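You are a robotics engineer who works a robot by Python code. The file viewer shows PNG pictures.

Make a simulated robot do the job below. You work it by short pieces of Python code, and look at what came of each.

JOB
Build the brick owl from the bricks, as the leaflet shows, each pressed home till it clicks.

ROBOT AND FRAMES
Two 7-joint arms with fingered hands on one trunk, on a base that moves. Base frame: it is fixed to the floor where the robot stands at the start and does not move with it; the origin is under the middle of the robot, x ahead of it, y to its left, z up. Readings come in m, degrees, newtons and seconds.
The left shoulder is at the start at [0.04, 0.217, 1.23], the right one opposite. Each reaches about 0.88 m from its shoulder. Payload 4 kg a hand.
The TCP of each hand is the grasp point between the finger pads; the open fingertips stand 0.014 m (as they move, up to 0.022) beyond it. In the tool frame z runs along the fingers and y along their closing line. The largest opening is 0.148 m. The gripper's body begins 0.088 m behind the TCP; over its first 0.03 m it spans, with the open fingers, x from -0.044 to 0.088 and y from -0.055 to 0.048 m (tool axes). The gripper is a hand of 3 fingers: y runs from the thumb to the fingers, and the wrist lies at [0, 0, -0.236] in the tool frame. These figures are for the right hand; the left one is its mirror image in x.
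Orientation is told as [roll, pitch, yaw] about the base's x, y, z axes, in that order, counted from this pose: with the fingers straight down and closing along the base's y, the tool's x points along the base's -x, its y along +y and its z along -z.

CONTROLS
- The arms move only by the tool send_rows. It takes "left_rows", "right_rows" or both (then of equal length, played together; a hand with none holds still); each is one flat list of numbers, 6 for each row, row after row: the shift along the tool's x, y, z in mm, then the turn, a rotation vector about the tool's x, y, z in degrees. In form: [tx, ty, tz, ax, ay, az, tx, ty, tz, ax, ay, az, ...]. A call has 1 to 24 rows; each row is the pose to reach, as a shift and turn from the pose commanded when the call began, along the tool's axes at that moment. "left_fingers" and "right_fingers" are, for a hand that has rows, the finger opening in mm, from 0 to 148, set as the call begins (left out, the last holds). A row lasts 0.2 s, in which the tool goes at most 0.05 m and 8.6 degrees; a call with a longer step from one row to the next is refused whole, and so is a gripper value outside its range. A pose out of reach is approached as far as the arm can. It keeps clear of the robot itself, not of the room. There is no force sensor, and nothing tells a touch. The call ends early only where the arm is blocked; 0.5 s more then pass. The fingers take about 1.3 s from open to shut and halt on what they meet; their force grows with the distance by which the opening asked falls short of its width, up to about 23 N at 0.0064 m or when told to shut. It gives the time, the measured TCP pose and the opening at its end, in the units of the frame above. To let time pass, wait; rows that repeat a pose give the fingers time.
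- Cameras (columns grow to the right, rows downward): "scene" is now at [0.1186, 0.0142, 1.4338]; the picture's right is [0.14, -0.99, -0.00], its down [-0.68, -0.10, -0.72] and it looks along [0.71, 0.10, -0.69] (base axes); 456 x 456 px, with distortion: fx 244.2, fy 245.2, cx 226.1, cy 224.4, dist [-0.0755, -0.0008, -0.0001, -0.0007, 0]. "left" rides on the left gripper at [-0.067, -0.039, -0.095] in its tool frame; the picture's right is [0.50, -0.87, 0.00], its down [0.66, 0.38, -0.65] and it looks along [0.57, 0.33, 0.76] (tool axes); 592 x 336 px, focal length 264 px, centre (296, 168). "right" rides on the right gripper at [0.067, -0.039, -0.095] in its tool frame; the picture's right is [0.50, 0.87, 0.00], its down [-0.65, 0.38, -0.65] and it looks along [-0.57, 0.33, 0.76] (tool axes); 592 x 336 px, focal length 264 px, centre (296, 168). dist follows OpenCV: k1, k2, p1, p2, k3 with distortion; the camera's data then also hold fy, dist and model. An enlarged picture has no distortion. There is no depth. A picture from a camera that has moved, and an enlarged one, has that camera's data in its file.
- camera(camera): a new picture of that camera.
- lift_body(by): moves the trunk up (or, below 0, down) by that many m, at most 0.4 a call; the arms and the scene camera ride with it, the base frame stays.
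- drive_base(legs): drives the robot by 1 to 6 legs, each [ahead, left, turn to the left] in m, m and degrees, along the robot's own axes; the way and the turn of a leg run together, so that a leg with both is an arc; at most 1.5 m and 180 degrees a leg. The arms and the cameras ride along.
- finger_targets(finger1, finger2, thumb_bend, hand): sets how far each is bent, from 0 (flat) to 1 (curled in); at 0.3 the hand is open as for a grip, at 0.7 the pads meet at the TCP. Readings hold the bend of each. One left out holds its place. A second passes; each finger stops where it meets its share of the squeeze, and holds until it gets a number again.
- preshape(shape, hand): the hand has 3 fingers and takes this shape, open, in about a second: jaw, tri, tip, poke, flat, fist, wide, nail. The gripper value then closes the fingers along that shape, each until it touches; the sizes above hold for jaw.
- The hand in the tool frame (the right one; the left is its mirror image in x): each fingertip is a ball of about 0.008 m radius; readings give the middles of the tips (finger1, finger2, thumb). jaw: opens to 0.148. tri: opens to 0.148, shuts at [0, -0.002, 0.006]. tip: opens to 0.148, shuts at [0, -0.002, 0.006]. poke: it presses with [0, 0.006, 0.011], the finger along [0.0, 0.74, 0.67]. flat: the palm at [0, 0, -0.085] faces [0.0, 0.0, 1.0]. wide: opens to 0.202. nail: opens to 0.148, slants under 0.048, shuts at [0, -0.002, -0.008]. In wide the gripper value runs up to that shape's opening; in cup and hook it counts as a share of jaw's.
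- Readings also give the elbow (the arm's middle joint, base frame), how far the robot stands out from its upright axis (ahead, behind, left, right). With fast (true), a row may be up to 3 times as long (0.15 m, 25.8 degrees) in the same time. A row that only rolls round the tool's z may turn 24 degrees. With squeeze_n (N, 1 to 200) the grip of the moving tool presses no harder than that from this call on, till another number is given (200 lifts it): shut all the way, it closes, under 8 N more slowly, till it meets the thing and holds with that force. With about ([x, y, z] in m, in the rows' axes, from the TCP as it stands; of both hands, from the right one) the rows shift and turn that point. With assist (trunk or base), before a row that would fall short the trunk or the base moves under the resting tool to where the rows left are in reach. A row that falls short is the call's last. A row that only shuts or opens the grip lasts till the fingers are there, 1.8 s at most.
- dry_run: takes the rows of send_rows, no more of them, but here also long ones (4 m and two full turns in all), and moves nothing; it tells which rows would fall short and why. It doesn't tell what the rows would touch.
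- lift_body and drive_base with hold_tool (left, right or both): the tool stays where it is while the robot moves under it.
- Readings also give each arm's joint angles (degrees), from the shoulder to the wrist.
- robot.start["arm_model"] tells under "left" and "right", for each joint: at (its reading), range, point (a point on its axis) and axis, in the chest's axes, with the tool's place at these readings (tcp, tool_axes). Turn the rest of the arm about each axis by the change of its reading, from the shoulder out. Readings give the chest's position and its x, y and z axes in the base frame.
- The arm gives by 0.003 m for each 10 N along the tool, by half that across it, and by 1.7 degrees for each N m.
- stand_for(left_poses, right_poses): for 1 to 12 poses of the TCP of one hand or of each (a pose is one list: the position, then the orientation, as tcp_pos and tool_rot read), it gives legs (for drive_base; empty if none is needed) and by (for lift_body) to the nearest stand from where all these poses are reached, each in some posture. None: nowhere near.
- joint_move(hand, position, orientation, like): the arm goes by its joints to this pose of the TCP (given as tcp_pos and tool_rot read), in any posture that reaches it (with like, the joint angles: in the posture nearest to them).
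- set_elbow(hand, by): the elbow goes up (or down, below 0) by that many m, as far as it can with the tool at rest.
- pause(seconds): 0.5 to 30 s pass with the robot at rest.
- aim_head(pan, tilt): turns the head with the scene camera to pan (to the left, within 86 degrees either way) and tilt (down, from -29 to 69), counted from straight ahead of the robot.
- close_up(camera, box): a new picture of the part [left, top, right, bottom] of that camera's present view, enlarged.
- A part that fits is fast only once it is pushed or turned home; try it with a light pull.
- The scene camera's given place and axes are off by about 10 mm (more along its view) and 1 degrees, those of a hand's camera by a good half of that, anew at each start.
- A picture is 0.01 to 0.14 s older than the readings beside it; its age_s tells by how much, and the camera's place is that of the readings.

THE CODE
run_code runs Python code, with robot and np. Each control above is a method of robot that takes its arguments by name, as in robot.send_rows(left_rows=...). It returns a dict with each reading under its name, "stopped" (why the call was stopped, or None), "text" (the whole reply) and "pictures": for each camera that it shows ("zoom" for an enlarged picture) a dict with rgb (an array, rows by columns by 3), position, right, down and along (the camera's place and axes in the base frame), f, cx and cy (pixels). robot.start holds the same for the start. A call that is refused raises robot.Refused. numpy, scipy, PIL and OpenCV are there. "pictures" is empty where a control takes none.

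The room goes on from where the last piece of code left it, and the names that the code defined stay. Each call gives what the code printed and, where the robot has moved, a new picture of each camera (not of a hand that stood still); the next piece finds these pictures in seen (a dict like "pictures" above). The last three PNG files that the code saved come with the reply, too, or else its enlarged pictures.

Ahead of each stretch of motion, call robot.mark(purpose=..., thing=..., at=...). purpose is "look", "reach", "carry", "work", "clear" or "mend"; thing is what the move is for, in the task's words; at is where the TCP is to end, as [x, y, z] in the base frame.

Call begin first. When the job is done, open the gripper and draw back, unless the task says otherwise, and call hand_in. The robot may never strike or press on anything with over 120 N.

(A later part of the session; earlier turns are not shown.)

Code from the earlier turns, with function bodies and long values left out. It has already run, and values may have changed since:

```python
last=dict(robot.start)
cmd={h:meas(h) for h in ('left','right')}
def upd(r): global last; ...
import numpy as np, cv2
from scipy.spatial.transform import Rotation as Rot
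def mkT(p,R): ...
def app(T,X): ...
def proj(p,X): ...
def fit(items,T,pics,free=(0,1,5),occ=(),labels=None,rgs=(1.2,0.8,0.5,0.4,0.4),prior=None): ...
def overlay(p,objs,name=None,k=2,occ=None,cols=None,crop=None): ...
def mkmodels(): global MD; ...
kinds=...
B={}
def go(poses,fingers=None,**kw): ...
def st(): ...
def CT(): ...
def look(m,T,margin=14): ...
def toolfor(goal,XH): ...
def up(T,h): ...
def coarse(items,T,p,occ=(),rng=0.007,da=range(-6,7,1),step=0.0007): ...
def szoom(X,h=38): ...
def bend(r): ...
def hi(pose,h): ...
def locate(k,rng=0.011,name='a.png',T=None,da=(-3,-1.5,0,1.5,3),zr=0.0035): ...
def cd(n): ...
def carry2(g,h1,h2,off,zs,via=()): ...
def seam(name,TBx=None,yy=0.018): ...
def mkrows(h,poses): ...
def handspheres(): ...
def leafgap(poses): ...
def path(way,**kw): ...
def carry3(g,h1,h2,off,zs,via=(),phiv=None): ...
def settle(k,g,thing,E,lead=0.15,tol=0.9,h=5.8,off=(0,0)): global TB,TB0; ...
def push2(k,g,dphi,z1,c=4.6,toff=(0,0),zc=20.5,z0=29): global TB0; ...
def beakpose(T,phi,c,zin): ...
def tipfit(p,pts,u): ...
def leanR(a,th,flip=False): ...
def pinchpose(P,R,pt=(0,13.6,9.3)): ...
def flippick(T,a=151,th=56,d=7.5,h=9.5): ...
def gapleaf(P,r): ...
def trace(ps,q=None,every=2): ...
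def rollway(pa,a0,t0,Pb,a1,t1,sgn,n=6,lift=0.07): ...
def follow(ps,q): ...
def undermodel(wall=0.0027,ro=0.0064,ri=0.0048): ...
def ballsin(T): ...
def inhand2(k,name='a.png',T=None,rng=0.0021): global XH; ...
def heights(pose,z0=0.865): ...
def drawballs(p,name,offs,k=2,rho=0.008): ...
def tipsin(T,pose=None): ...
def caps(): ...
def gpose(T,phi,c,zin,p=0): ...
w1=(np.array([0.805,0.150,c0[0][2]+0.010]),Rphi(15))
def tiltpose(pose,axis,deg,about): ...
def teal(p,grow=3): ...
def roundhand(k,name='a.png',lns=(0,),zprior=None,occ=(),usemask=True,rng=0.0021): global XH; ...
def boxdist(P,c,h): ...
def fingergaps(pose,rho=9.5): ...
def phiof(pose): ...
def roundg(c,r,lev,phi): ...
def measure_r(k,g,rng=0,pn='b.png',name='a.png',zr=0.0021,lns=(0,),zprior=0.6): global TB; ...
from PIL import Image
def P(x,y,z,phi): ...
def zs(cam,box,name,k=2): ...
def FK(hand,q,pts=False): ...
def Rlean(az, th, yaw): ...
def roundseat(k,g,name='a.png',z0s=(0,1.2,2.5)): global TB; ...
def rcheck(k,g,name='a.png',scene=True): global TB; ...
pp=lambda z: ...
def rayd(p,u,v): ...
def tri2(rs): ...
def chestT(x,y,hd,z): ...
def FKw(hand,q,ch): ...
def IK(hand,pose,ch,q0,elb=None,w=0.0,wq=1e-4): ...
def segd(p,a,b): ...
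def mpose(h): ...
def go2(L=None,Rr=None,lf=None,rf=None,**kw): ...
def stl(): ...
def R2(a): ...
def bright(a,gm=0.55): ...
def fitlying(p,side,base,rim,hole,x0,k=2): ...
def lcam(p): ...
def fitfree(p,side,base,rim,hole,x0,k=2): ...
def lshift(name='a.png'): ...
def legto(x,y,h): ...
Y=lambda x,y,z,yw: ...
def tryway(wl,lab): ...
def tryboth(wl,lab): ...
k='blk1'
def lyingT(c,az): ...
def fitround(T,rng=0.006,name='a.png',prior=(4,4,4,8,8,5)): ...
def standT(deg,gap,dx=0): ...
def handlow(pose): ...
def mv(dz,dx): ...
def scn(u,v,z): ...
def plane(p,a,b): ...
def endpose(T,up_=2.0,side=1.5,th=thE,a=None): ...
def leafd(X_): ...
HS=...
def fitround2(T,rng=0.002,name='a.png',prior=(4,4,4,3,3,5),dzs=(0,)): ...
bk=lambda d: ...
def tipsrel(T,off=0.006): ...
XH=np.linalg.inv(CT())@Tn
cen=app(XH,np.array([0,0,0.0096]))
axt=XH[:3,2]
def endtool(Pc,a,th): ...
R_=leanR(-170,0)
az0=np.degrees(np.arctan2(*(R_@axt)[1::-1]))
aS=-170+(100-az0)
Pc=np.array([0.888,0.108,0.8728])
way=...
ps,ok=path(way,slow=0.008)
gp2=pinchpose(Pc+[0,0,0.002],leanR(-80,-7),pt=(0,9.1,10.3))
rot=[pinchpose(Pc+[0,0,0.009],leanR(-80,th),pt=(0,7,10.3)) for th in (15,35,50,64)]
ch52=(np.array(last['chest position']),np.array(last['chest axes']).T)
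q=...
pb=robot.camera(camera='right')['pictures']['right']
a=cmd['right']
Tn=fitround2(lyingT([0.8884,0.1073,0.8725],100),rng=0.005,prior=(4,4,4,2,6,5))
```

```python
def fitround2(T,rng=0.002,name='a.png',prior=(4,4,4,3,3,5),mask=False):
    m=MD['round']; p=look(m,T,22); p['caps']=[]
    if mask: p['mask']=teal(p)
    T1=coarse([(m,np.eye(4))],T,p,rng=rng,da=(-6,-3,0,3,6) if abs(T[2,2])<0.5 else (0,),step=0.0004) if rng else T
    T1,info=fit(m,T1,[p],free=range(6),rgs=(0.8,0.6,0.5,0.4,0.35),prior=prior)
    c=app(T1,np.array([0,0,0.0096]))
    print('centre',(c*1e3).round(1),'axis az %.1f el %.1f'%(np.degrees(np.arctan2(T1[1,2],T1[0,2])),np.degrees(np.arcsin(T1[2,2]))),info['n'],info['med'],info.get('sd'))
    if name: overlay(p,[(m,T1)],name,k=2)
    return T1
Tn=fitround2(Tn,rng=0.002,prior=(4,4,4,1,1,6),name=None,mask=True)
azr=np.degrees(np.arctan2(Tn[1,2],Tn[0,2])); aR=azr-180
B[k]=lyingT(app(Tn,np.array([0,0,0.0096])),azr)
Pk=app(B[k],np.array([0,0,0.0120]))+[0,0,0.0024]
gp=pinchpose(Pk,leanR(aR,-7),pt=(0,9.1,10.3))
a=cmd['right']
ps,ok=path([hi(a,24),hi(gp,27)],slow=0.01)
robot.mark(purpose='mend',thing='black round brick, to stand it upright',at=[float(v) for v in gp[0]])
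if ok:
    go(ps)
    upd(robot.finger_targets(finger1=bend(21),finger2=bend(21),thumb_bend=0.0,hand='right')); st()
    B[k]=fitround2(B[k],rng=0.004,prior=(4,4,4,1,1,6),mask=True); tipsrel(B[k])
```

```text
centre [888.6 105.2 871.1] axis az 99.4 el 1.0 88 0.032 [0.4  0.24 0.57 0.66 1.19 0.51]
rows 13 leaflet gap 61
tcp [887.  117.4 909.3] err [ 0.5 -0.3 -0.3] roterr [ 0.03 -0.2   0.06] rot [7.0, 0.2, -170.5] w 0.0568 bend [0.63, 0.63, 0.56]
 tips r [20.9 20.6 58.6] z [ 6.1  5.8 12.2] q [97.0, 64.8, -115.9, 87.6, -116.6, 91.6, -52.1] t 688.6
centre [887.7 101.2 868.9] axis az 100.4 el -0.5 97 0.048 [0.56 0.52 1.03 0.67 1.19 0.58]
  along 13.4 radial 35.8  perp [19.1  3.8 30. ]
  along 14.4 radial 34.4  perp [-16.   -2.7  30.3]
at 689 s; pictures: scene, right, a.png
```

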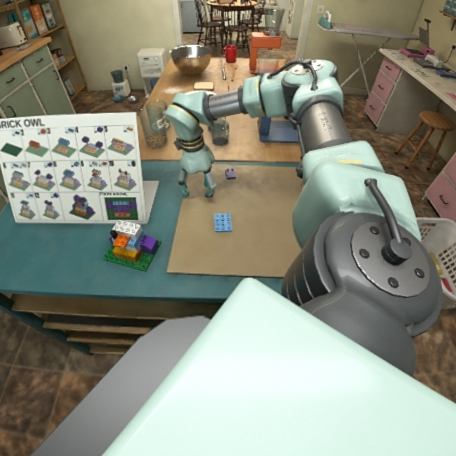

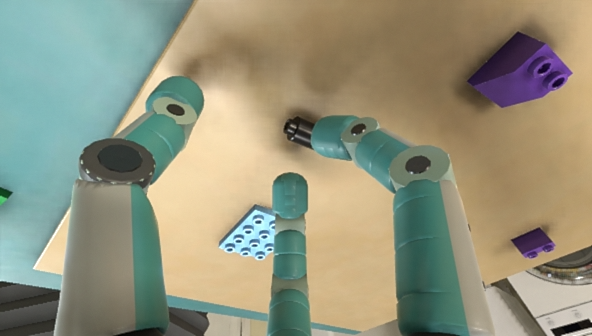

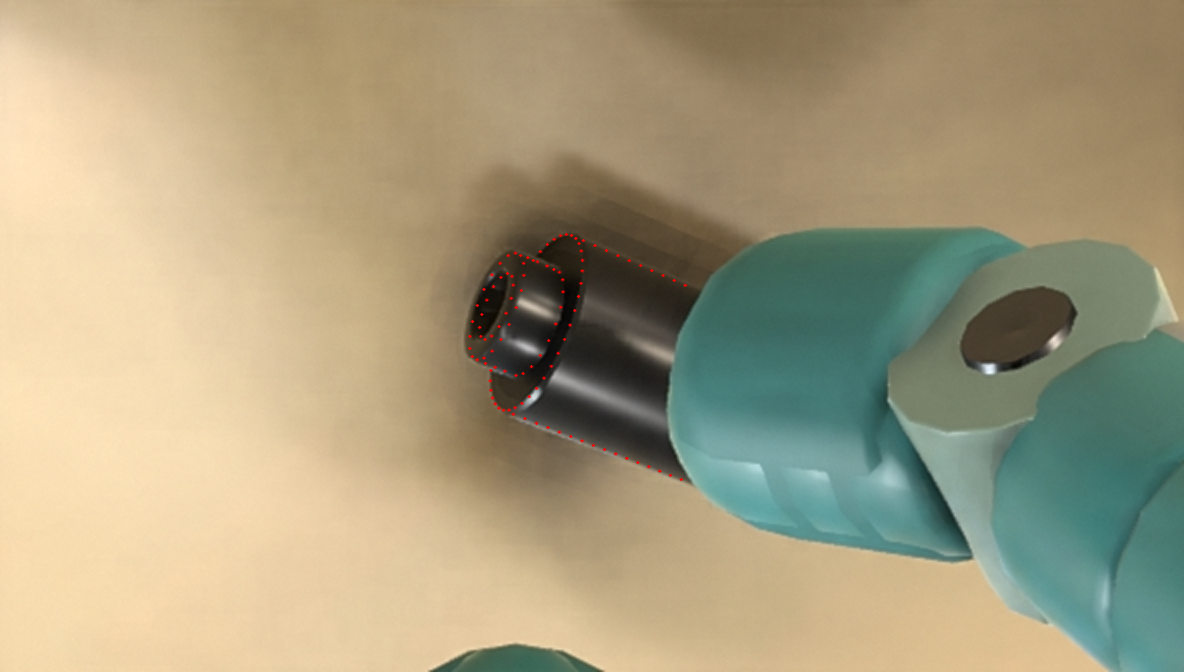

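```python
aR=100-180
B[k]=lyingT([0.8886,0.1022,0.8714],100)
Pk=app(B[k],np.array([0,0,0.0120]))+[0,0,0.0024]
gp=pinchpose(Pk,leanR(aR,-7),pt=(0,9.1,10.3))
go([hi(gp,23),hi(gp,19),hi(gp,17)]); st(); print(last['right_fingertips'])
Tn=fitround2(B[k],rng=0.003,prior=(4,4,1,1,1,6),mask=True); tipsrel(Tn)
```

```text
tcp [885.7 114.  900.6] err [-0.7 -0.7  0.7] roterr [-0.08 -0.12 -0.  ] rot [7.1, 0.1, -170.0] w 0.1158 bend [0.63, 0.63, 0.03]
 tips r [ 20.9  20.6 117.6] z [  6.1   5.8 -18.8] q [95.8, 65.1, -115.8, 87.7, -116.6, 90.2, -51.9] t 689.7
[[0.0179, 0.0108, 0.0061], [-0.0178, 0.0104, 0.0058], [-0.0002, -0.1176, -0.0188]]
centre [889.3 102.6 870.4] axis az 101.1 el -1.0 106 0.082 [0.42 0.4  0.69 0.6  1.18 0.51]
  along 9.1 radial 25.4  perp [16.7  3.6 18.8]
  along 10.3 radial 26.6  perp [-18.3  -3.3  19.1]
at 690 s; pictures: scene, right, a.png
```

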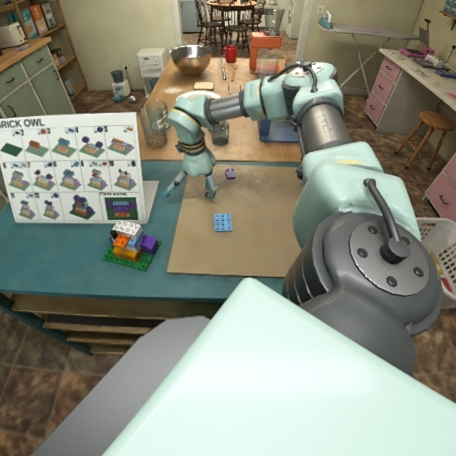

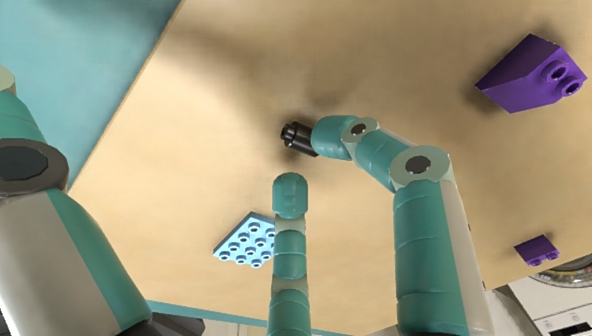

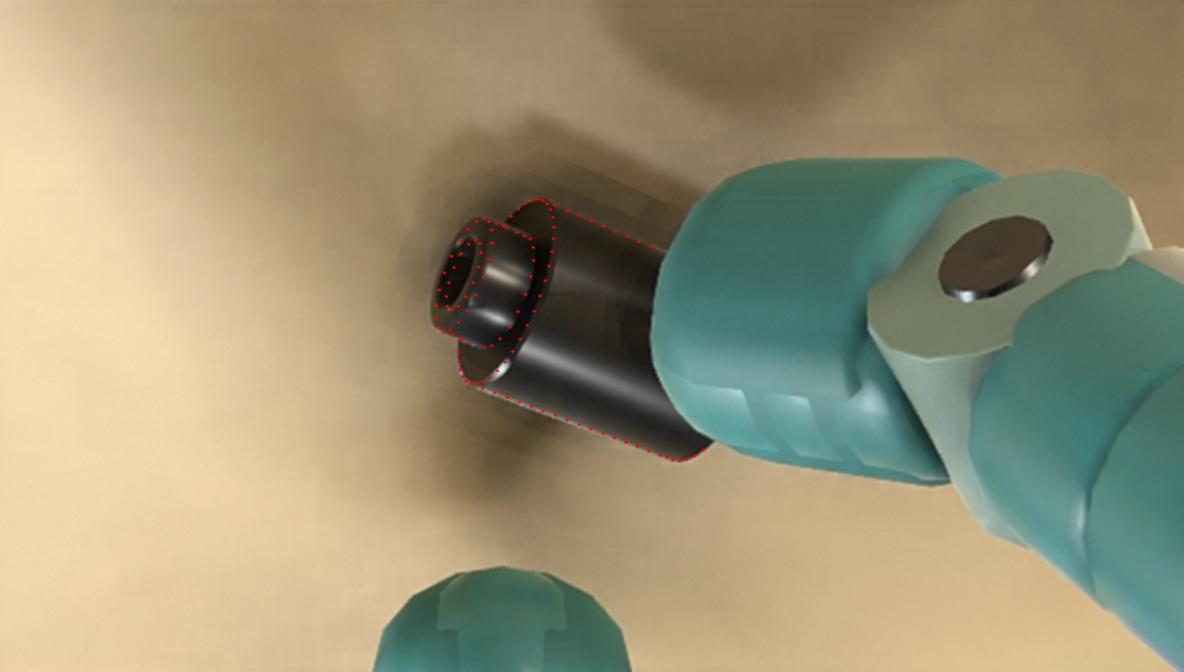

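```python
B[k]=lyingT([0.8893,0.1028,0.8712],100.7)
Pk=app(B[k],np.array([0,0,0.0125]))+[0,0,0.0024]
gp=pinchpose(Pk,leanR(aR,-7),pt=(0,9.1,10.3))
go([hi(gp,10),hi(gp,3.5),gp,gp]); st(); print(last['right_fingertips'])
Tn=fitround2(B[k],rng=0.003,prior=(4,4,2,1,1,6),mask=True); tipsrel(Tn)
```

```text
tcp [887.  115.2 881.9] err [ 0.  -0.6 -0.8] roterr [-0.08 -0.12 -0.  ] rot [7.1, 0.1, -170.0] w 0.1161 bend [0.63, 0.63, 0.16]
 tips r [ 20.9  21.  117.3] z [  6.1   6.  -19.2] q [93.1, 64.2, -115.4, 86.2, -116.1, 87.8, -51.2] t 691.2
[[0.0179, 0.0108, 0.0061], [-0.0182, 0.0105, 0.006], [0.0003, -0.1173, -0.0192]]
centre [889.8 103.1 871.7] axis az 101.0 el -0.5 115 0.078 [0.35 0.38 0.47 0.57 1.18 0.53]
  along 10.1 radial 17.3  perp [17.   3.3  0.3]
  along 11.0 radial 18.8  perp [-18.4  -3.6   0.4]
at 691 s; pictures: scene, right, a.png
```

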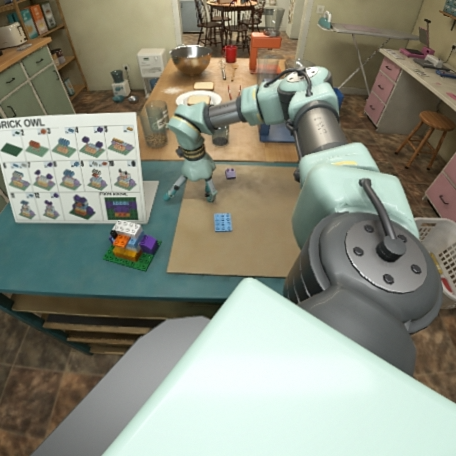

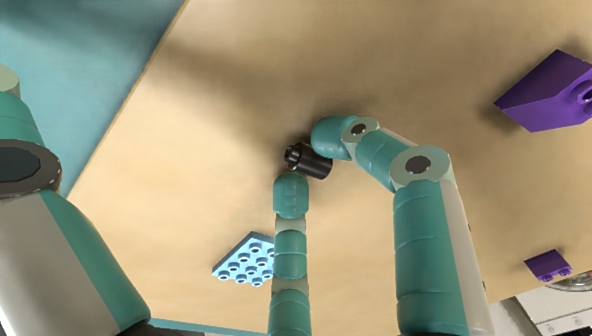

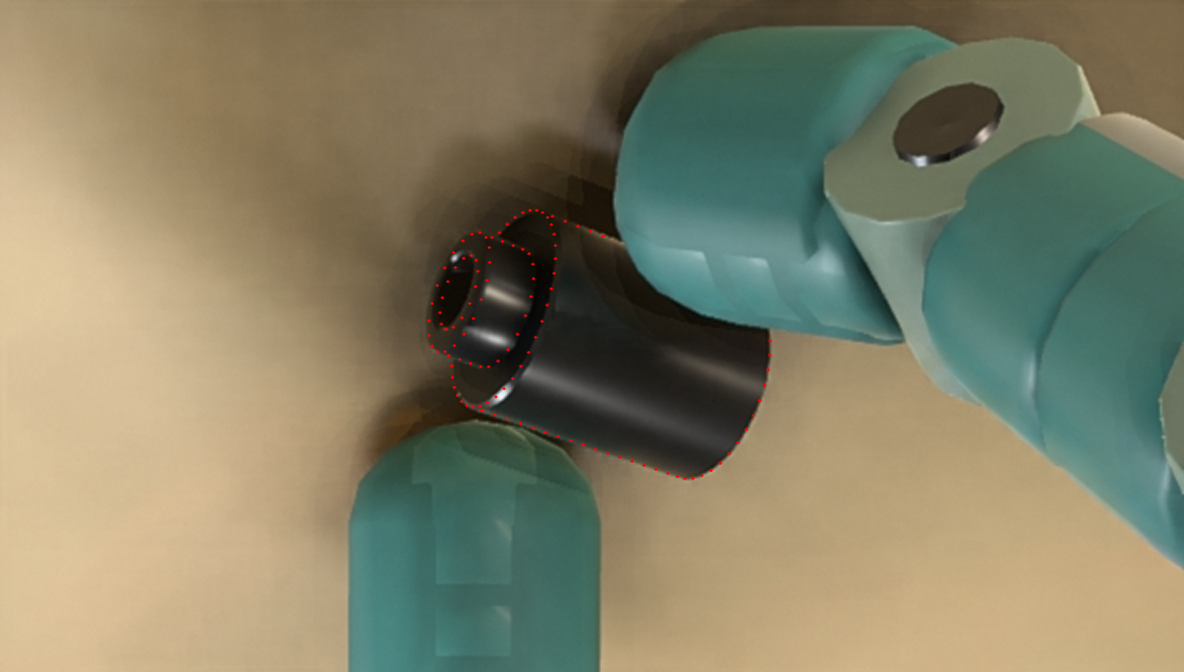

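```python
gp=hi(gp,1.3); gp=(gp[0]+np.array([0.0006,0.0008,0]),gp[1]); go([gp])
upd(robot.finger_targets(finger1=bend(17.8),finger2=bend(17.8),hand='right')); st()
if max(np.hypot(*t[:2]) for t in last['right_fingertips'][:2])<0.0205:
    upd(robot.finger_targets(finger1=bend(11.5),finger2=bend(11.5),hand='right')); st(); print(last['right_fingertips'])
    go([hi(gp,2),hi(gp,5),hi(gp,8),hi(gp,8)]); st(); print(last['right_fingertips'])
    Tn=fitround2(up(Tn,6),rng=0.006,prior=(4,4,4,4,4,6),mask=True); tipsrel(Tn)
else:
    Tn=fitround2(Tn,rng=0.003,prior=(4,4,2,1,1,6),mask=True); tipsrel(Tn)
```

```text
tcp [888.  116.4 883.7] err [ 0.4 -0.2 -0.3] roterr [-0.08 -0.12 -0.  ] rot [7.1, 0.1, -170.0] w 0.1157 bend [0.64, 0.64, 0.14]
 tips r [ 19.   18.3 117.7] z [  6.2   6.  -19.1] q [93.2, 64.1, -115.4, 86.1, -116.1, 87.8, -51.2] t 693.0
tcp [887.8 114.4 885.9] err [ 0.2 -2.2  1.9] roterr [-0.06 -0.21 -0.1 ] rot [7.1, 0.2, -170.1] w 0.1128 bend [0.66, 0.66, 0.14]
 tips r [ 14.2  14.2 117.7] z [  7.8   7.5 -19.1] q [93.4, 64.1, -115.4, 86.0, -116.1, 88.1, -51.4] t 694.2
[[0.0127, 0.0064, 0.0078], [-0.0128, 0.0061, 0.0075], [-0.0003, -0.1177, -0.0191]]
tcp [888.7 116.2 892.7] err [ 1.1 -0.4  0.7] roterr [-0.06 -0.21 -0.  ] rot [7.1, 0.2, -170.0] w 0.1132 bend [0.65, 0.66, 0.14]
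 tips r [ 15.2  13.6 117.7] z [  7.6   8.  -19.1] q [94.3, 64.5, -115.4, 86.6, -116.3, 89.1, -51.7] t 695.3
[[0.0133, 0.0074, 0.0076], [-0.012, 0.0064, 0.008], [-0.0003, -0.1177, -0.0191]]
centre [889.2 104.2 877.9] axis az 100.8 el -2.5 84 0.063 [0.4  0.4  0.54 1.1  4.71 0.61]
  along 12.8 radial 14.0  perp [13.6  2.7  1.6]
  along 14.1 radial 11.5  perp [-11.2  -2.1   1.2]
at 695 s; pictures: scene, right, a.png
```

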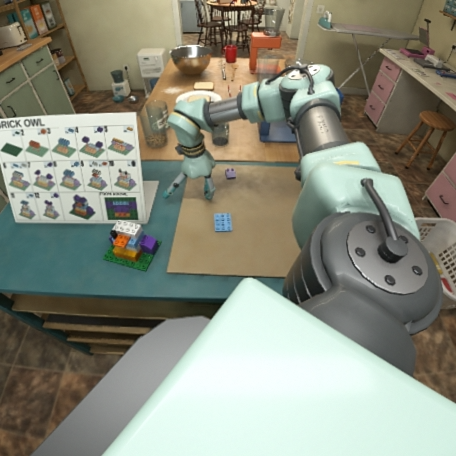

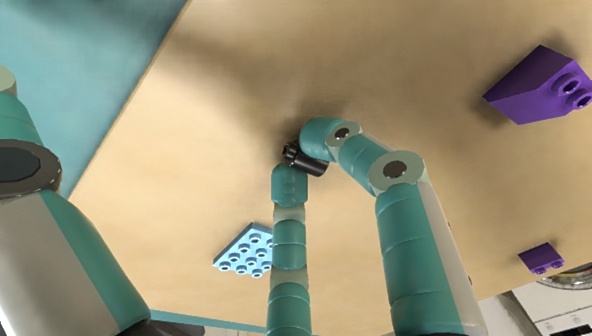

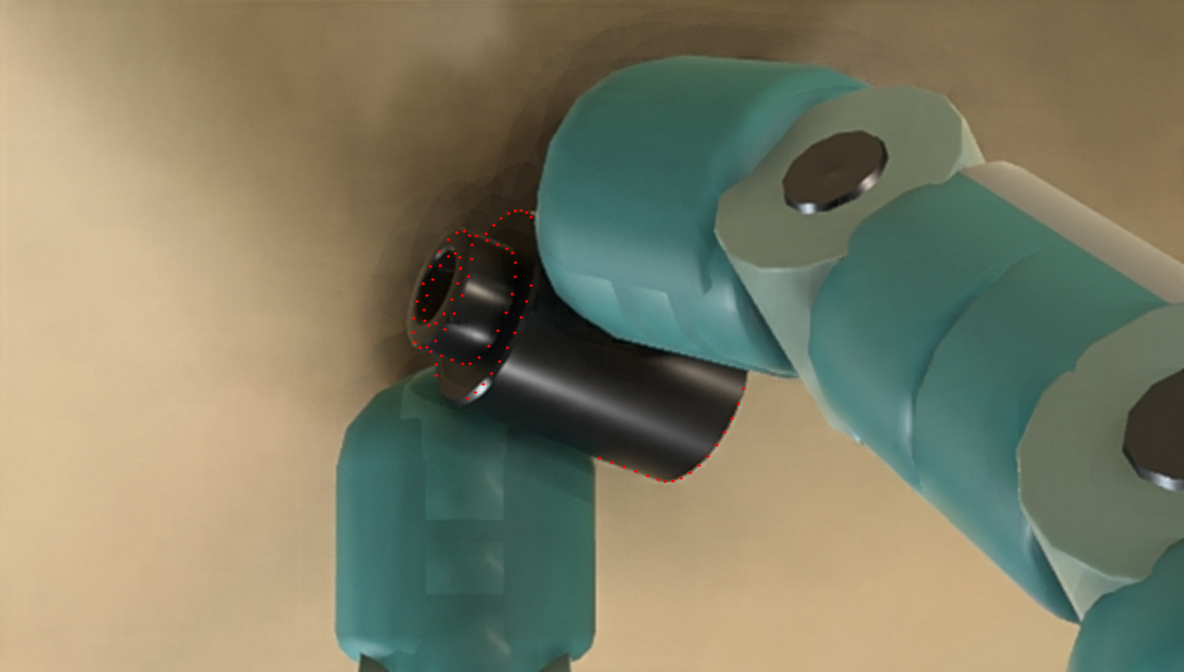

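```python
XH=np.linalg.inv(CT())@Tn
MAT=0.8638
a0=Tn[:3,2].copy(); a0[2]=0; a0/=np.linalg.norm(a0); axr=np.cross(a0,[0,0,1.])
piv=app(Tn,np.array([0,0,0.0134]))
degs=[4,11,19,27,35,43,51,58,64,69,71,71]
gaps=[5,4.5,4,4,4,4,4.3,4.5,4.5,4,3.2,3.2]
ps=[toolfor(standT(d,gp_),XH) for d,gp_ in zip(degs,gaps)]
print(handlow(ps[-1]))
t=robot.dry_run(right_rows=mkrows('right',ps))['text'].split('\n')[0]; print(t)
if 'every' in t:
    go(ps); st(); print(last['right_fingertips'])
    Tn2=fitround2(CT()@XH,rng=0.003,prior=(4,4,4,6,6,6),mask=True); tipsrel(Tn2)
    pb=look(MD[kinds['b34']],B['b34'],12); pb['caps']=[]; pb['mask']=teal(pb)
    z=szoom(Tn2[:3,3],h=38); Image.fromarray(z['rgb']).resize((912,912),Image.BICUBIC).save('b.png')
```

```text
{'tip1': np.float64(10.1), 'tip2': np.float64(11.1), 'dip': np.float64(4.8), 'pip': np.float64(13.0), 'mcp': np.float64(33.9), 'palm': np.float64(29.6), 'wrist': np.float64(54.8), 'thumb': np.float64(124.7)}
every row is in reach
tcp [893.8  97.3 895.2] err [ 2.6 -0.3  0. ] roterr [ 0.04 -0.2  -0.27] rot [-64.0, -0.6, -169.7] w 0.1132 bend [0.65, 0.66, 0.14]
 tips r [ 15.2  13.6 117.7] z [  7.6   8.  -19.1] q [55.5, 81.5, -97.6, 68.8, -11.2, 64.6, -139.9] t 698.1
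[[0.0133, 0.0074, 0.0076], [-0.012, 0.0064, 0.008], [-0.0003, -0.1177, -0.0191]]
centre [889.2 106.3 879.8] axis az 95.3 el 69.5 79 0.055 [0.61 0.4  0.53 0.67 2.62 6.74]
  along 12.5 radial 13.5  perp [13.4  1.5 -0.1]
  along 12.9 radial 11.9  perp [-11.6  -2.5   0.5]
at 698 s; pictures: scene, right, a.png, b.png
```

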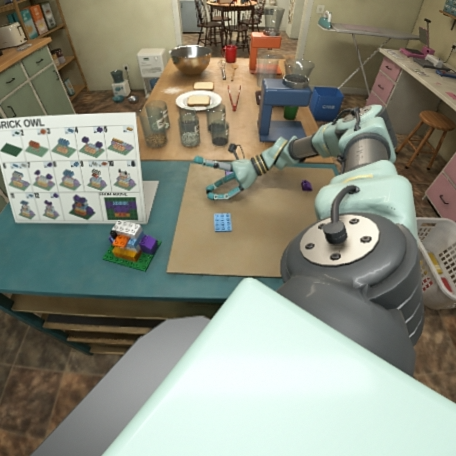

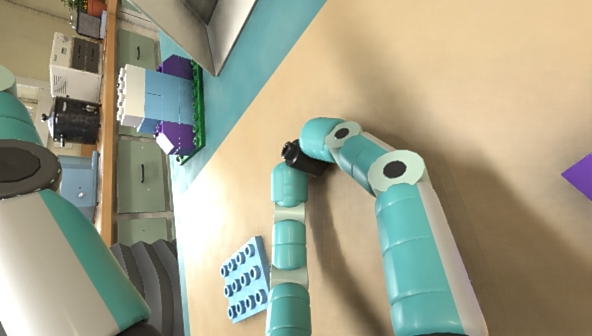

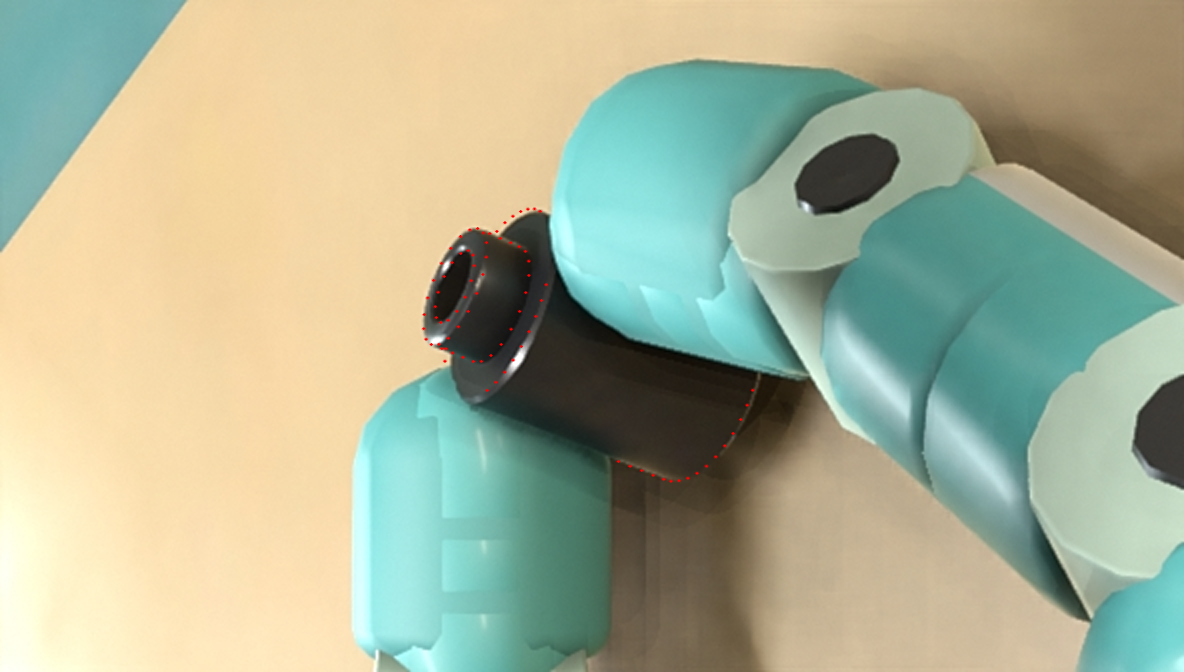

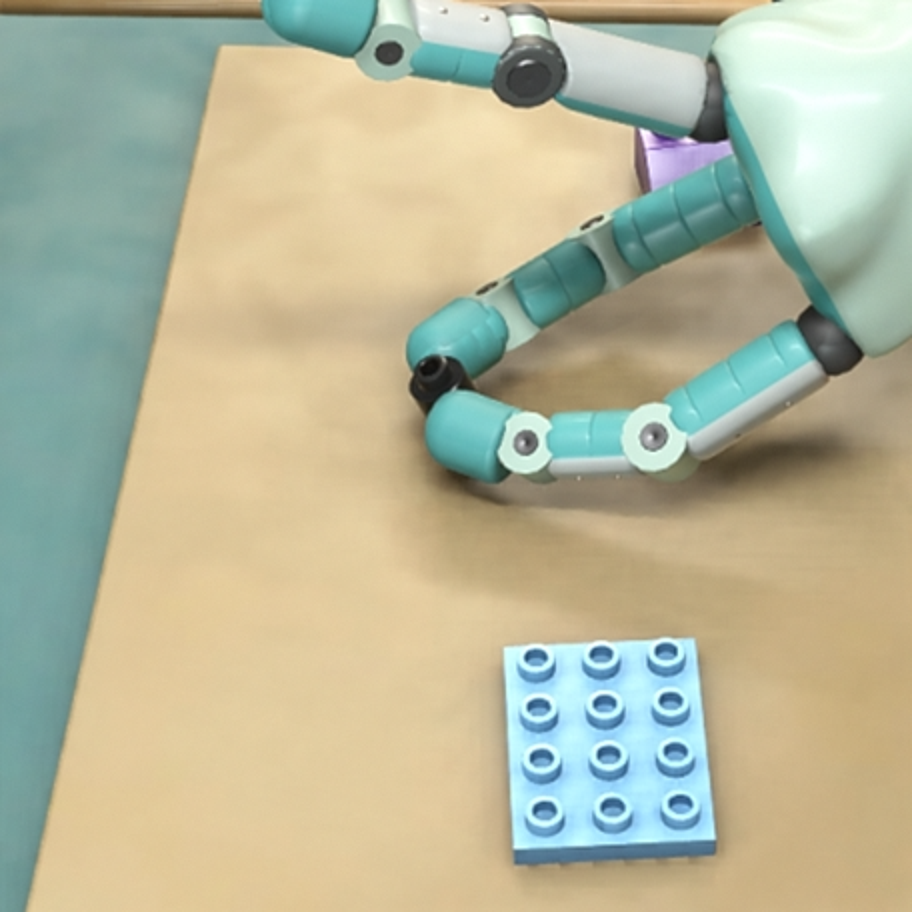

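```python
m=MD[kinds['b34']]
try:
    T1=coarse([(m,np.eye(4))],up(B['b34'],3),pb,rng=0.007,da=(-1,0,1)); T1,info=fit(m,T1,[pb],free=(0,1,2,5)); print((T1[:3,3]*1e3).round(1),info['n'],info['sd'])
except Exception as e: print(repr(e))
c0=cmd['right']
go([mv(-1.4,0.6),mv(-2.3,2.4),mv(-3.0,4.3),mv(-3.0,4.3)]); st(); print(last['right_fingertips'])
for dg in (4,11,18):
    Tg=CT()@XH; pv=app(Tg,np.array([0,0,0.013])); Rr=Rot.from_rotvec(axr*np.radians(dg)).as_matrix()
    Tg[:3,3]=pv+Rr@(Tg[:3,3]-pv); Tg[:3,:3]=Rr@Tg[:3,:3]
    Tq=fitround(Tg,rng=0.002,prior=(4,4,4,8,8,5),name=None)
pz=look(MD['round'],Tq,30); Image.fromarray(bright(pz['rgb'],0.7)).resize((1184,672),Image.BICUBIC).save('a.png')
z=szoom(Tq[:3,3],h=38); Image.fromarray(z['rgb']).resize((912,912),Image.BICUBIC).save('b.png')
```

```text
[778.6  64.7 868.8] 681 [0.22 0.03 0.11 0.07]
tcp [891.9  93.7 892.9] err [-0.1  0.3  0.7] roterr [ 0.14 -0.18 -0.27] rot [-64.1, -0.6, -169.7] w 0.1126 bend [0.66, 0.67, 0.15]
 tips r [ 14.9  13.2 117.7] z [  8.5   7.1 -19.1] q [54.8, 81.4, -97.6, 68.3, -10.8, 65.3, -140.8] t 699.0
[[0.0133, 0.0067, 0.0085], [-0.0117, 0.0061, 0.0071], [-0.0003, -0.1177, -0.0191]]
centre [890.9 102.4 878.1] axis az 102.5 el 75.8 0.257 81 0.082 [0.71 0.47 0.6  0.65 0.85]
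centre [889.7 103.2 876.5] axis az 103.8 el 74.6 0.236 75 0.067 [0.65 0.44 0.58 0.63 0.79]
centre [890.3 103.1 877.7] axis az 93.4 el 79.6 0.223 71 0.066 [0.81 0.55 0.67 0.67 0.86]
at 699 s; pictures: scene, a.png, b.png
```

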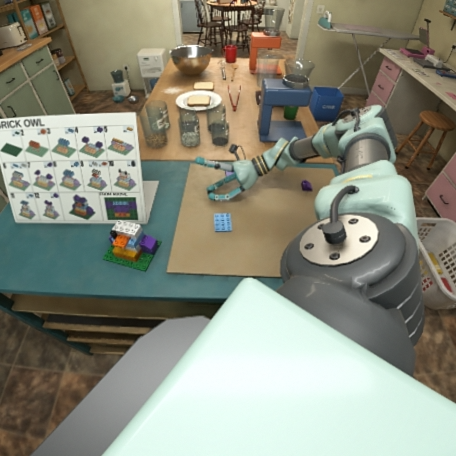

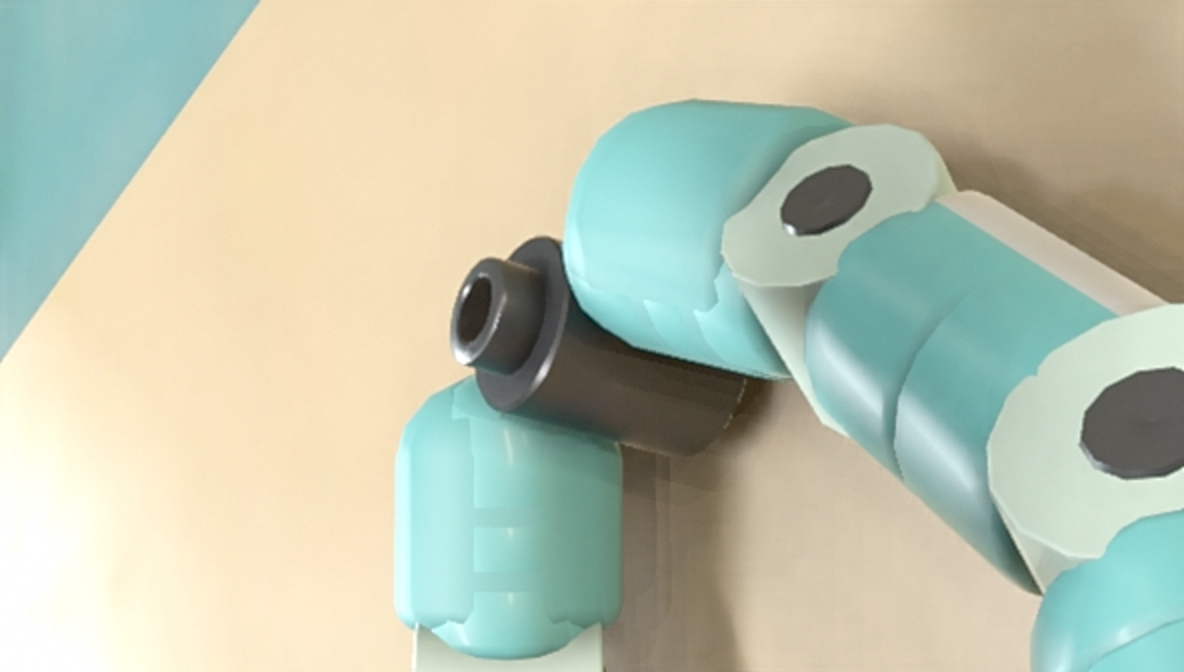

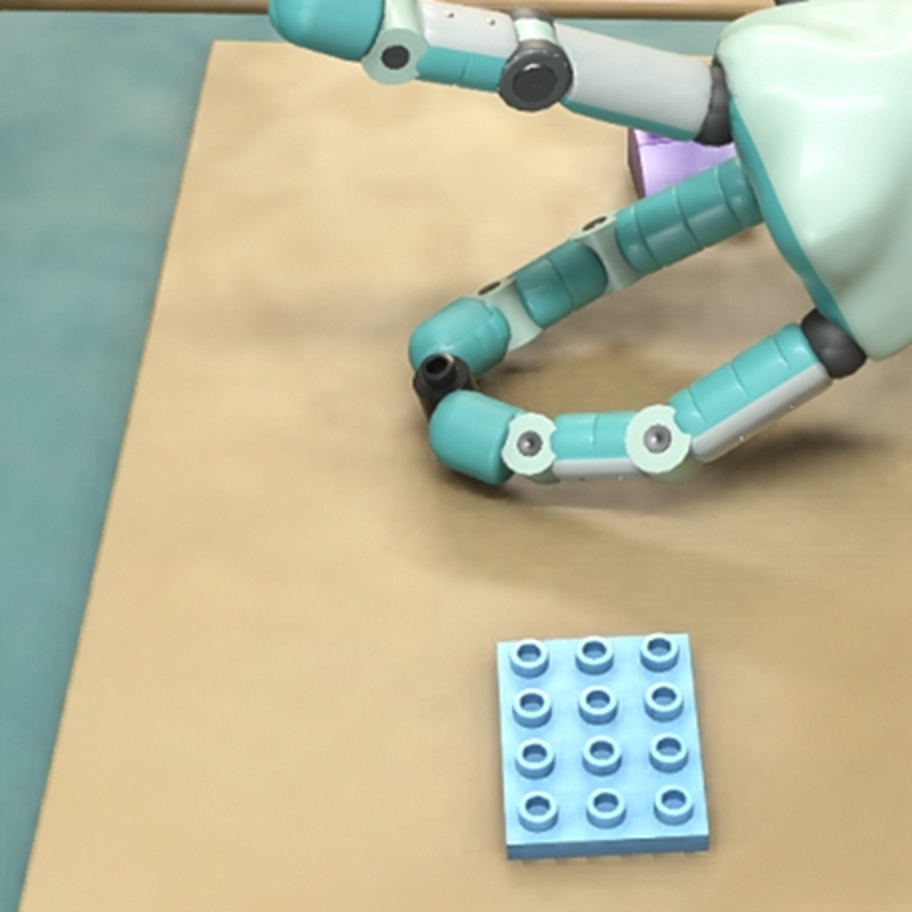

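```python
import inspect
szoom([0.890,0.103,0.872],0.035) if False else None
```

```text
at 699 s; pictures: none, as the robot has not moved
```

```python
r=szoom([0.890,0.103,0.872],30)
p=robot.camera(camera='right')
from PIL import Image
Image.fromarray(p['pictures']['right']['rgb']).resize((1184,672)).save('b.png')
print(B['blk1'])
```

```text
[[ 0.      0.9826 -0.1857  0.8911]
 [ 0.      0.1857  0.9826  0.0934]
 [ 1.     -0.      0.      0.8712]
 [ 0.      0.      0.      1.    ]]
at 699 s; pictures: b.png
```

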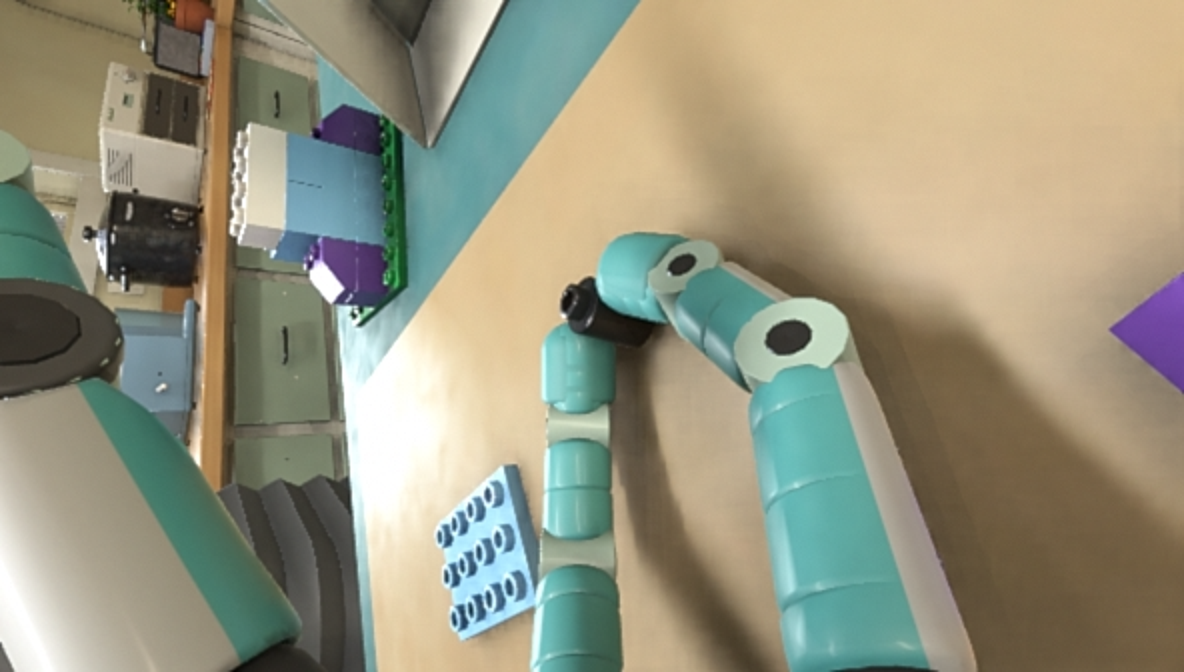

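```python
print(type(r))
T0=mkT([0.890,0.103,0.866],np.eye(3))
try:
    rr=fitround(T0)
    print(rr)
except Exception as e:
    import traceback; traceback.print_exc()
```

```text
<class 'dict'>
centre [888.2 105.7 875.6] axis az 103.0 el 83.6 0.193 74 0.072 [1.2  0.93 0.9  1.1  1.37]
[[ 0.9997  0.0002 -0.0249  0.8884]
 [ 0.0025  0.9941  0.108   0.1047]
 [ 0.0248 -0.108   0.9938  0.866 ]
 [ 0.      0.      0.      1.    ]]
at 699 s; pictures: a.png
```

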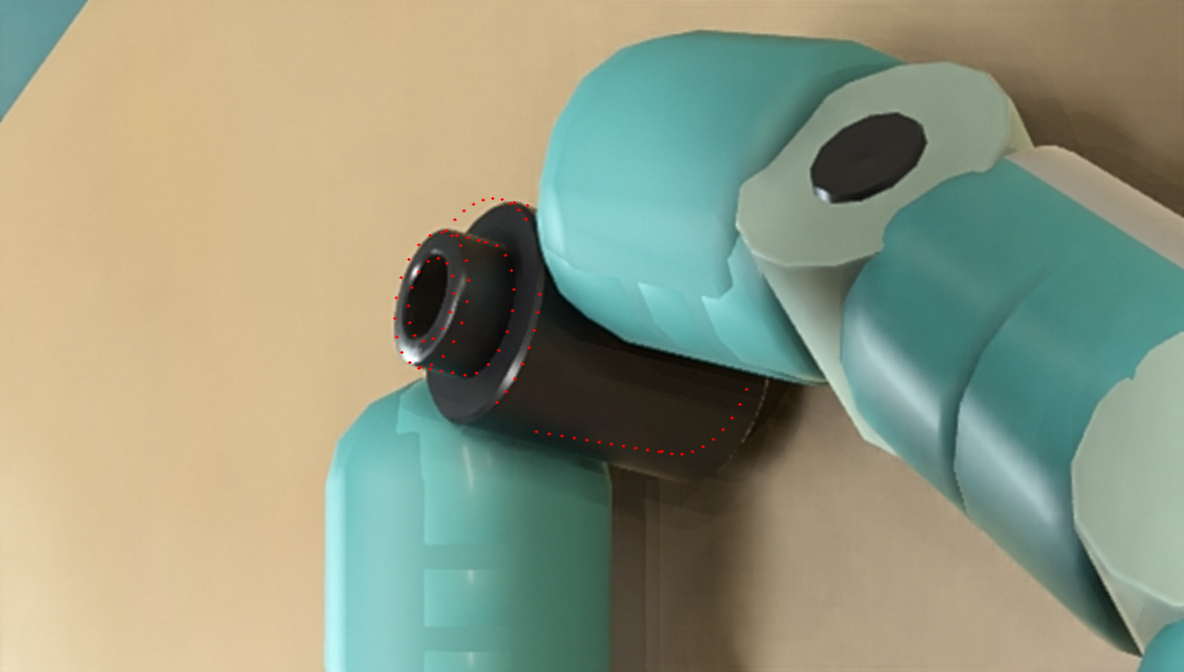

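```python
robot.mark(purpose='mend',thing='black round brick',at=[0.892,0.096,0.892])
print(np.round(mv(-3.0,4.3)[0],4) if isinstance(mv(-3.0,4.3),tuple) else type(mv(-3.0,4.3)))
print(cmd if not isinstance(cmd,dict) else {a:b for a,b in cmd.items()})
```

```text
[0.892  0.0934 0.8922]
{'left': (array([0.1024, 0.5981, 1.0933]), array([[-0.4289, -0.9033, -0.003 ],
       [-0.9033,  0.4289, -0.0063],
       [ 0.007 , -0.    , -1.    ]])), 'right': (array([0.892 , 0.0934, 0.8922]), array([[ 0.9829,  0.0681, -0.1709],
       [ 0.1834, -0.4333,  0.8824],
       [-0.0139, -0.8987, -0.4384]]))}
at 699 s; pictures: none, as the robot has not moved
```

```python
r=go([mv(-3.3,5.4),mv(-3.6,6.5)])
r=robot.finger_targets(finger1=bend(24),finger2=bend(24),hand='right'); upd(r) if False else None
print(r['right_fingertips'],r['right_bend'])
z=szoom([0.890,0.103,0.872],30)
Image.fromarray(z['rgb']).save('b.png')
rr=fitround(mkT([0.889,0.103,0.864],np.eye(3)))
```

```text
[[0.0208, 0.0117, 0.0061], [-0.0208, 0.0114, 0.0057], [-0.0003, -0.1177, -0.0191]] [0.61, 0.61, 0.15]
centre [889.7 101.9 875.4] axis az 132.6 el 88.6 0.299 119 0.058 [0.42 0.29 0.48 0.48 0.63]
at 701 s; pictures: scene, right, b.png, a.png
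```

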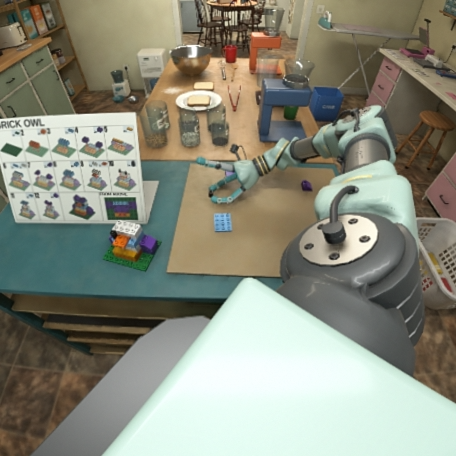

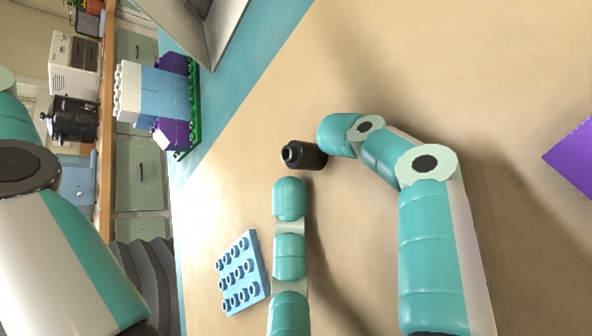

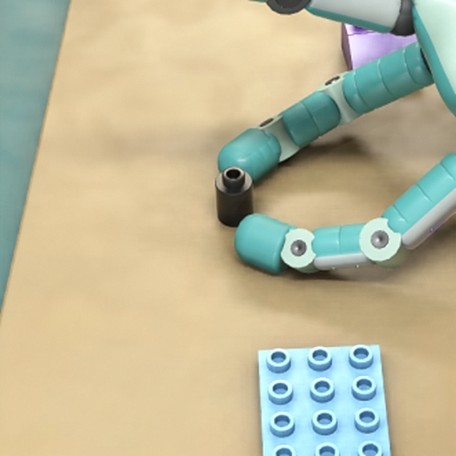

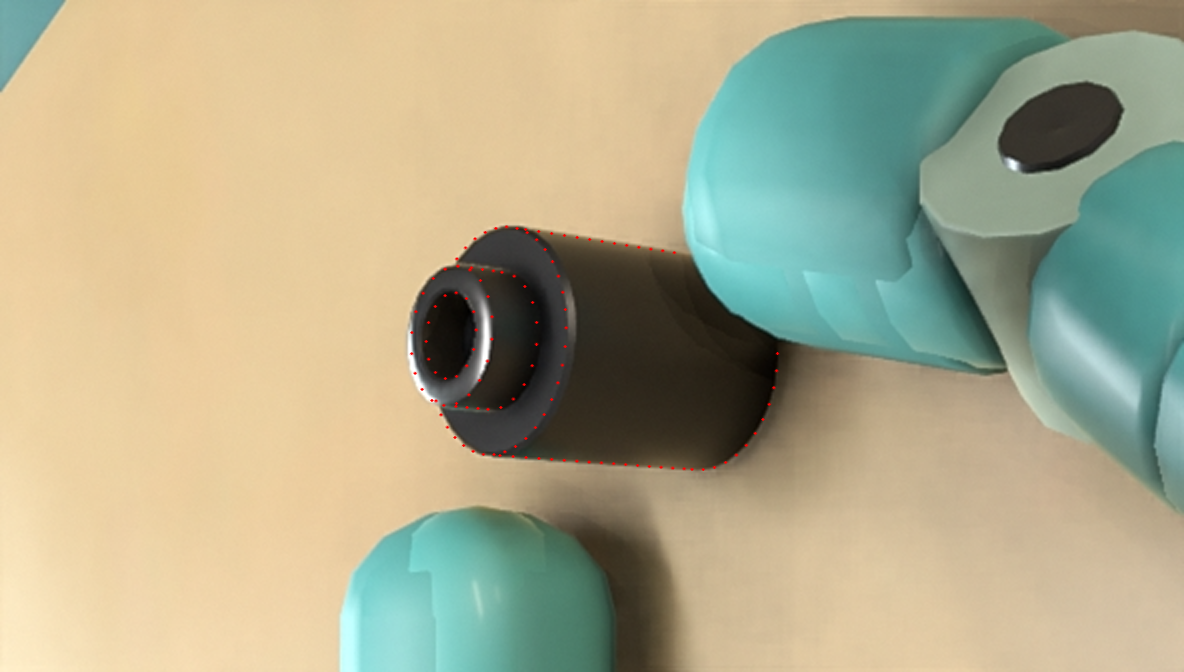

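```python
Tn=mkT([0.8897+0.003,0.1019-0.005,0.864],np.eye(3))
B[k]=Tn.copy()
p0,R0_=cmd['right']
hov=gpose(B[k],70,0,62)
print(hov, phiof(hov[1]) if True else '')
back=-a0 if np.ndim(a0) else None
print(a0)
w1=(p0+np.array([0,0,0.012])-0.004*np.array(a0),R0_)
w2=(p0+np.array([0,0,0.035])-0.010*np.array(a0),R0_)
ps,ok=path([w1,w2,hov])
print(len(ps),ok)
print([round(float(handlow(p)),4) if np.ndim(handlow(p))==0 else handlow(p) for p in ps])
```

```text
Traceback (most recent call last):
  File "code364", line 5, in <module>
    print(hov, phiof(hov[1]) if True else '')
               ~~~~~^^^^^^^^
  File "code259", line 19, in phiof
    v=pose[1]@EC; return np.degrees(np.arctan2(v[1],v[0]))
                                               ~^^^
IndexError: invalid index to scalar variable.
at 701 s; pictures: none, as the robot has not moved
```

```python
print(hov, phiof(hov))
print(a0)
w1=(p0+np.array([0,0,0.012])-0.004*np.array(a0),R0_)
w2=(p0+np.array([0,0,0.035])-0.010*np.array(a0),R0_)
ps,ok=path([w1,w2,hov])
print(len(ps),ok)
print([handlow(p) for p in ps])
```

```text
(array([0.8927, 0.0969, 0.926 ]), array([[ 0.766 ,  0.6428,  0.    ],
       [ 0.6428, -0.766 ,  0.    ],
       [ 0.    ,  0.    , -1.    ]])) 70.0
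[-0.1882  0.9821  0.    ]
rows 12 leaflet gap 67
12 True
[{'tip1': np.float64(20.9), 'tip2': np.float64(22.4), 'dip': np.float64(15.4), 'pip': np.float64(23.5), 'mcp': np.float64(44.5), 'palm': np.float64(40.2), 'wrist': np.float64(65.4), 'thumb': np.float64(135.3)}, {'tip1': np.float64(39.9), 'tip2': np.float64(41.3), 'dip': np.float64(35.0), 'pip': np.float64(44.0), 'mcp': np.float64(65.9), 'palm': np.float64(61.7), 'wrist': np.float64(89.5), 'thumb': np.float64(153.5)}, {'tip1': np.float64(40.9), 'tip2': np.float64(41.7), 'dip': np.float64(38.4), 'pip': np.float64(51.3), 'mcp': np.float64(77.6), 'palm': np.float64(73.4), 'wrist': np.float64(113.0), 'thumb': np.float64(149.8)}, {'tip1': np.float64(40.2), 'tip2': np.float64(40.6), 'dip': np.float64(40.3), 'pip': np.float64(56.8), 'mcp': np.float64(87.1), 'palm': np.float64(82.9), 'wrist': np.float64(133.4), 'thumb': np.float64(143.3)}, {'tip1': np.float64(39.7), 'tip2': np.float64(39.8), 'dip': np.float64(42.1), 'pip': np.float64(62.1), 'mcp': np.float64(96.1), 'palm': np.float64(91.6), 'wrist': np.float64(152.1), 'thumb': np.float64(135.6)}, {'tip1': np.float64(39.3), 'tip2': np.float64(39.2), 'dip': np.float64(44.0), 'pip': np.float64(67.0), 'mcp': np.float64(104.4), 'palm': np.float64(99.4), 'wrist': np.float64(168.9), 'thumb': np.float64(127.0)}, {'tip1': np.float64(39.0), 'tip2': np.float64(38.9), 'dip': np.float64(45.7), 'pip': np.float64(71.5), 'mcp': np.float64(111.8), 'palm': np.float64(106.2), 'wrist': np.float64(183.6), 'thumb': np.float64(117.4)}, {'tip1': np.float64(38.8), 'tip2': np.float64(38.7), 'dip': np.float64(47.4), 'pip': np.float64(75.6), 'mcp': np.float64(118.3), 'palm': np.float64(111.9), 'wrist': np.float64(195.8), 'thumb': np.float64(107.1)}, {'tip1': np.float64(38.8), 'tip2': np.float64(38.9),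 'dip': np.float64(48.9), 'pip': np.float64(79.1), 'mcp': np.float64(123.8), 'palm': np.float64(116.4), 'wrist': np.float64(205.6), 'thumb': np.float64(96.1)}, {'tip1': np.float64(38.8), 'tip2': np.float64(39.2), 'dip': np.float64(50.4), 'pip': np.float64(82.1), 'mcp': np.float64(128.1), 'palm': np.float64(119.6), 'wrist': np.float64(212.6), 'thumb': np.float64(84.7)}, {'tip1': np.float64(38.9), 'tip2': np.float64(39.8), 'dip': np.float64(51.6), 'pip': np.float64(84.4), 'mcp': np.float64(131.3), 'palm': np.float64(121.6), 'wrist': np.float64(216.8), 'thumb': np.float64(73.0)}, {'tip1': np.float64(39.2), 'tip2': np.float64(40.6), 'dip': np.float64(52.7), 'pip': np.float64(86.1), 'mcp': np.float64(133.2), 'palm': np.float64(122.2), 'wrist': np.float64(218.2), 'thumb': np.float64(61.2)}]
at 701 s; pictures: scene
```

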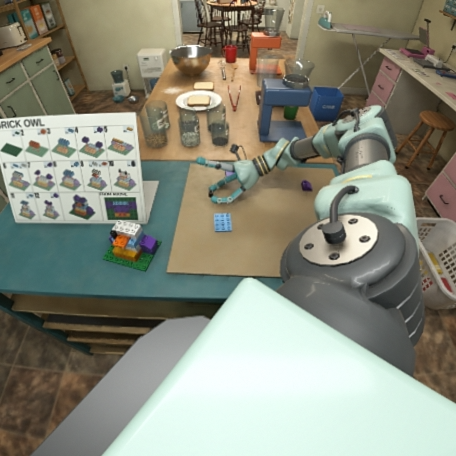

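```python
robot.mark(purpose='reach',thing='black round brick',at=list(np.round(hov[0],3)))
r=go(ps)
print(r['stopped'], r['right_tcp_pos'], r['right_joint angles'])
r=robot.preshape(shape='nail',hand='right')
T=locate(k,rng=0.008,da=(0,))
print(B[k])
```

```text
None [0.8937, 0.096, 0.9258] [89.3, 73.0, -101.3, 90.0, -118.3, 93.1, -88.5]
blk1 [891.82  97.97 863.89] [0. 0. 0.]
   {'n': 135, 'N': 144, 'med': 0.064, 'inl': 0.76, 'sd': array([0.13, 0.32, 0.62]), 'score': 0.293}
[[1.     0.     0.     0.8918]
 [0.     1.     0.     0.098 ]
 [0.     0.     1.     0.8639]
 [0.     0.     0.     1.    ]]
at 705 s; pictures: scene, right, a.png
```

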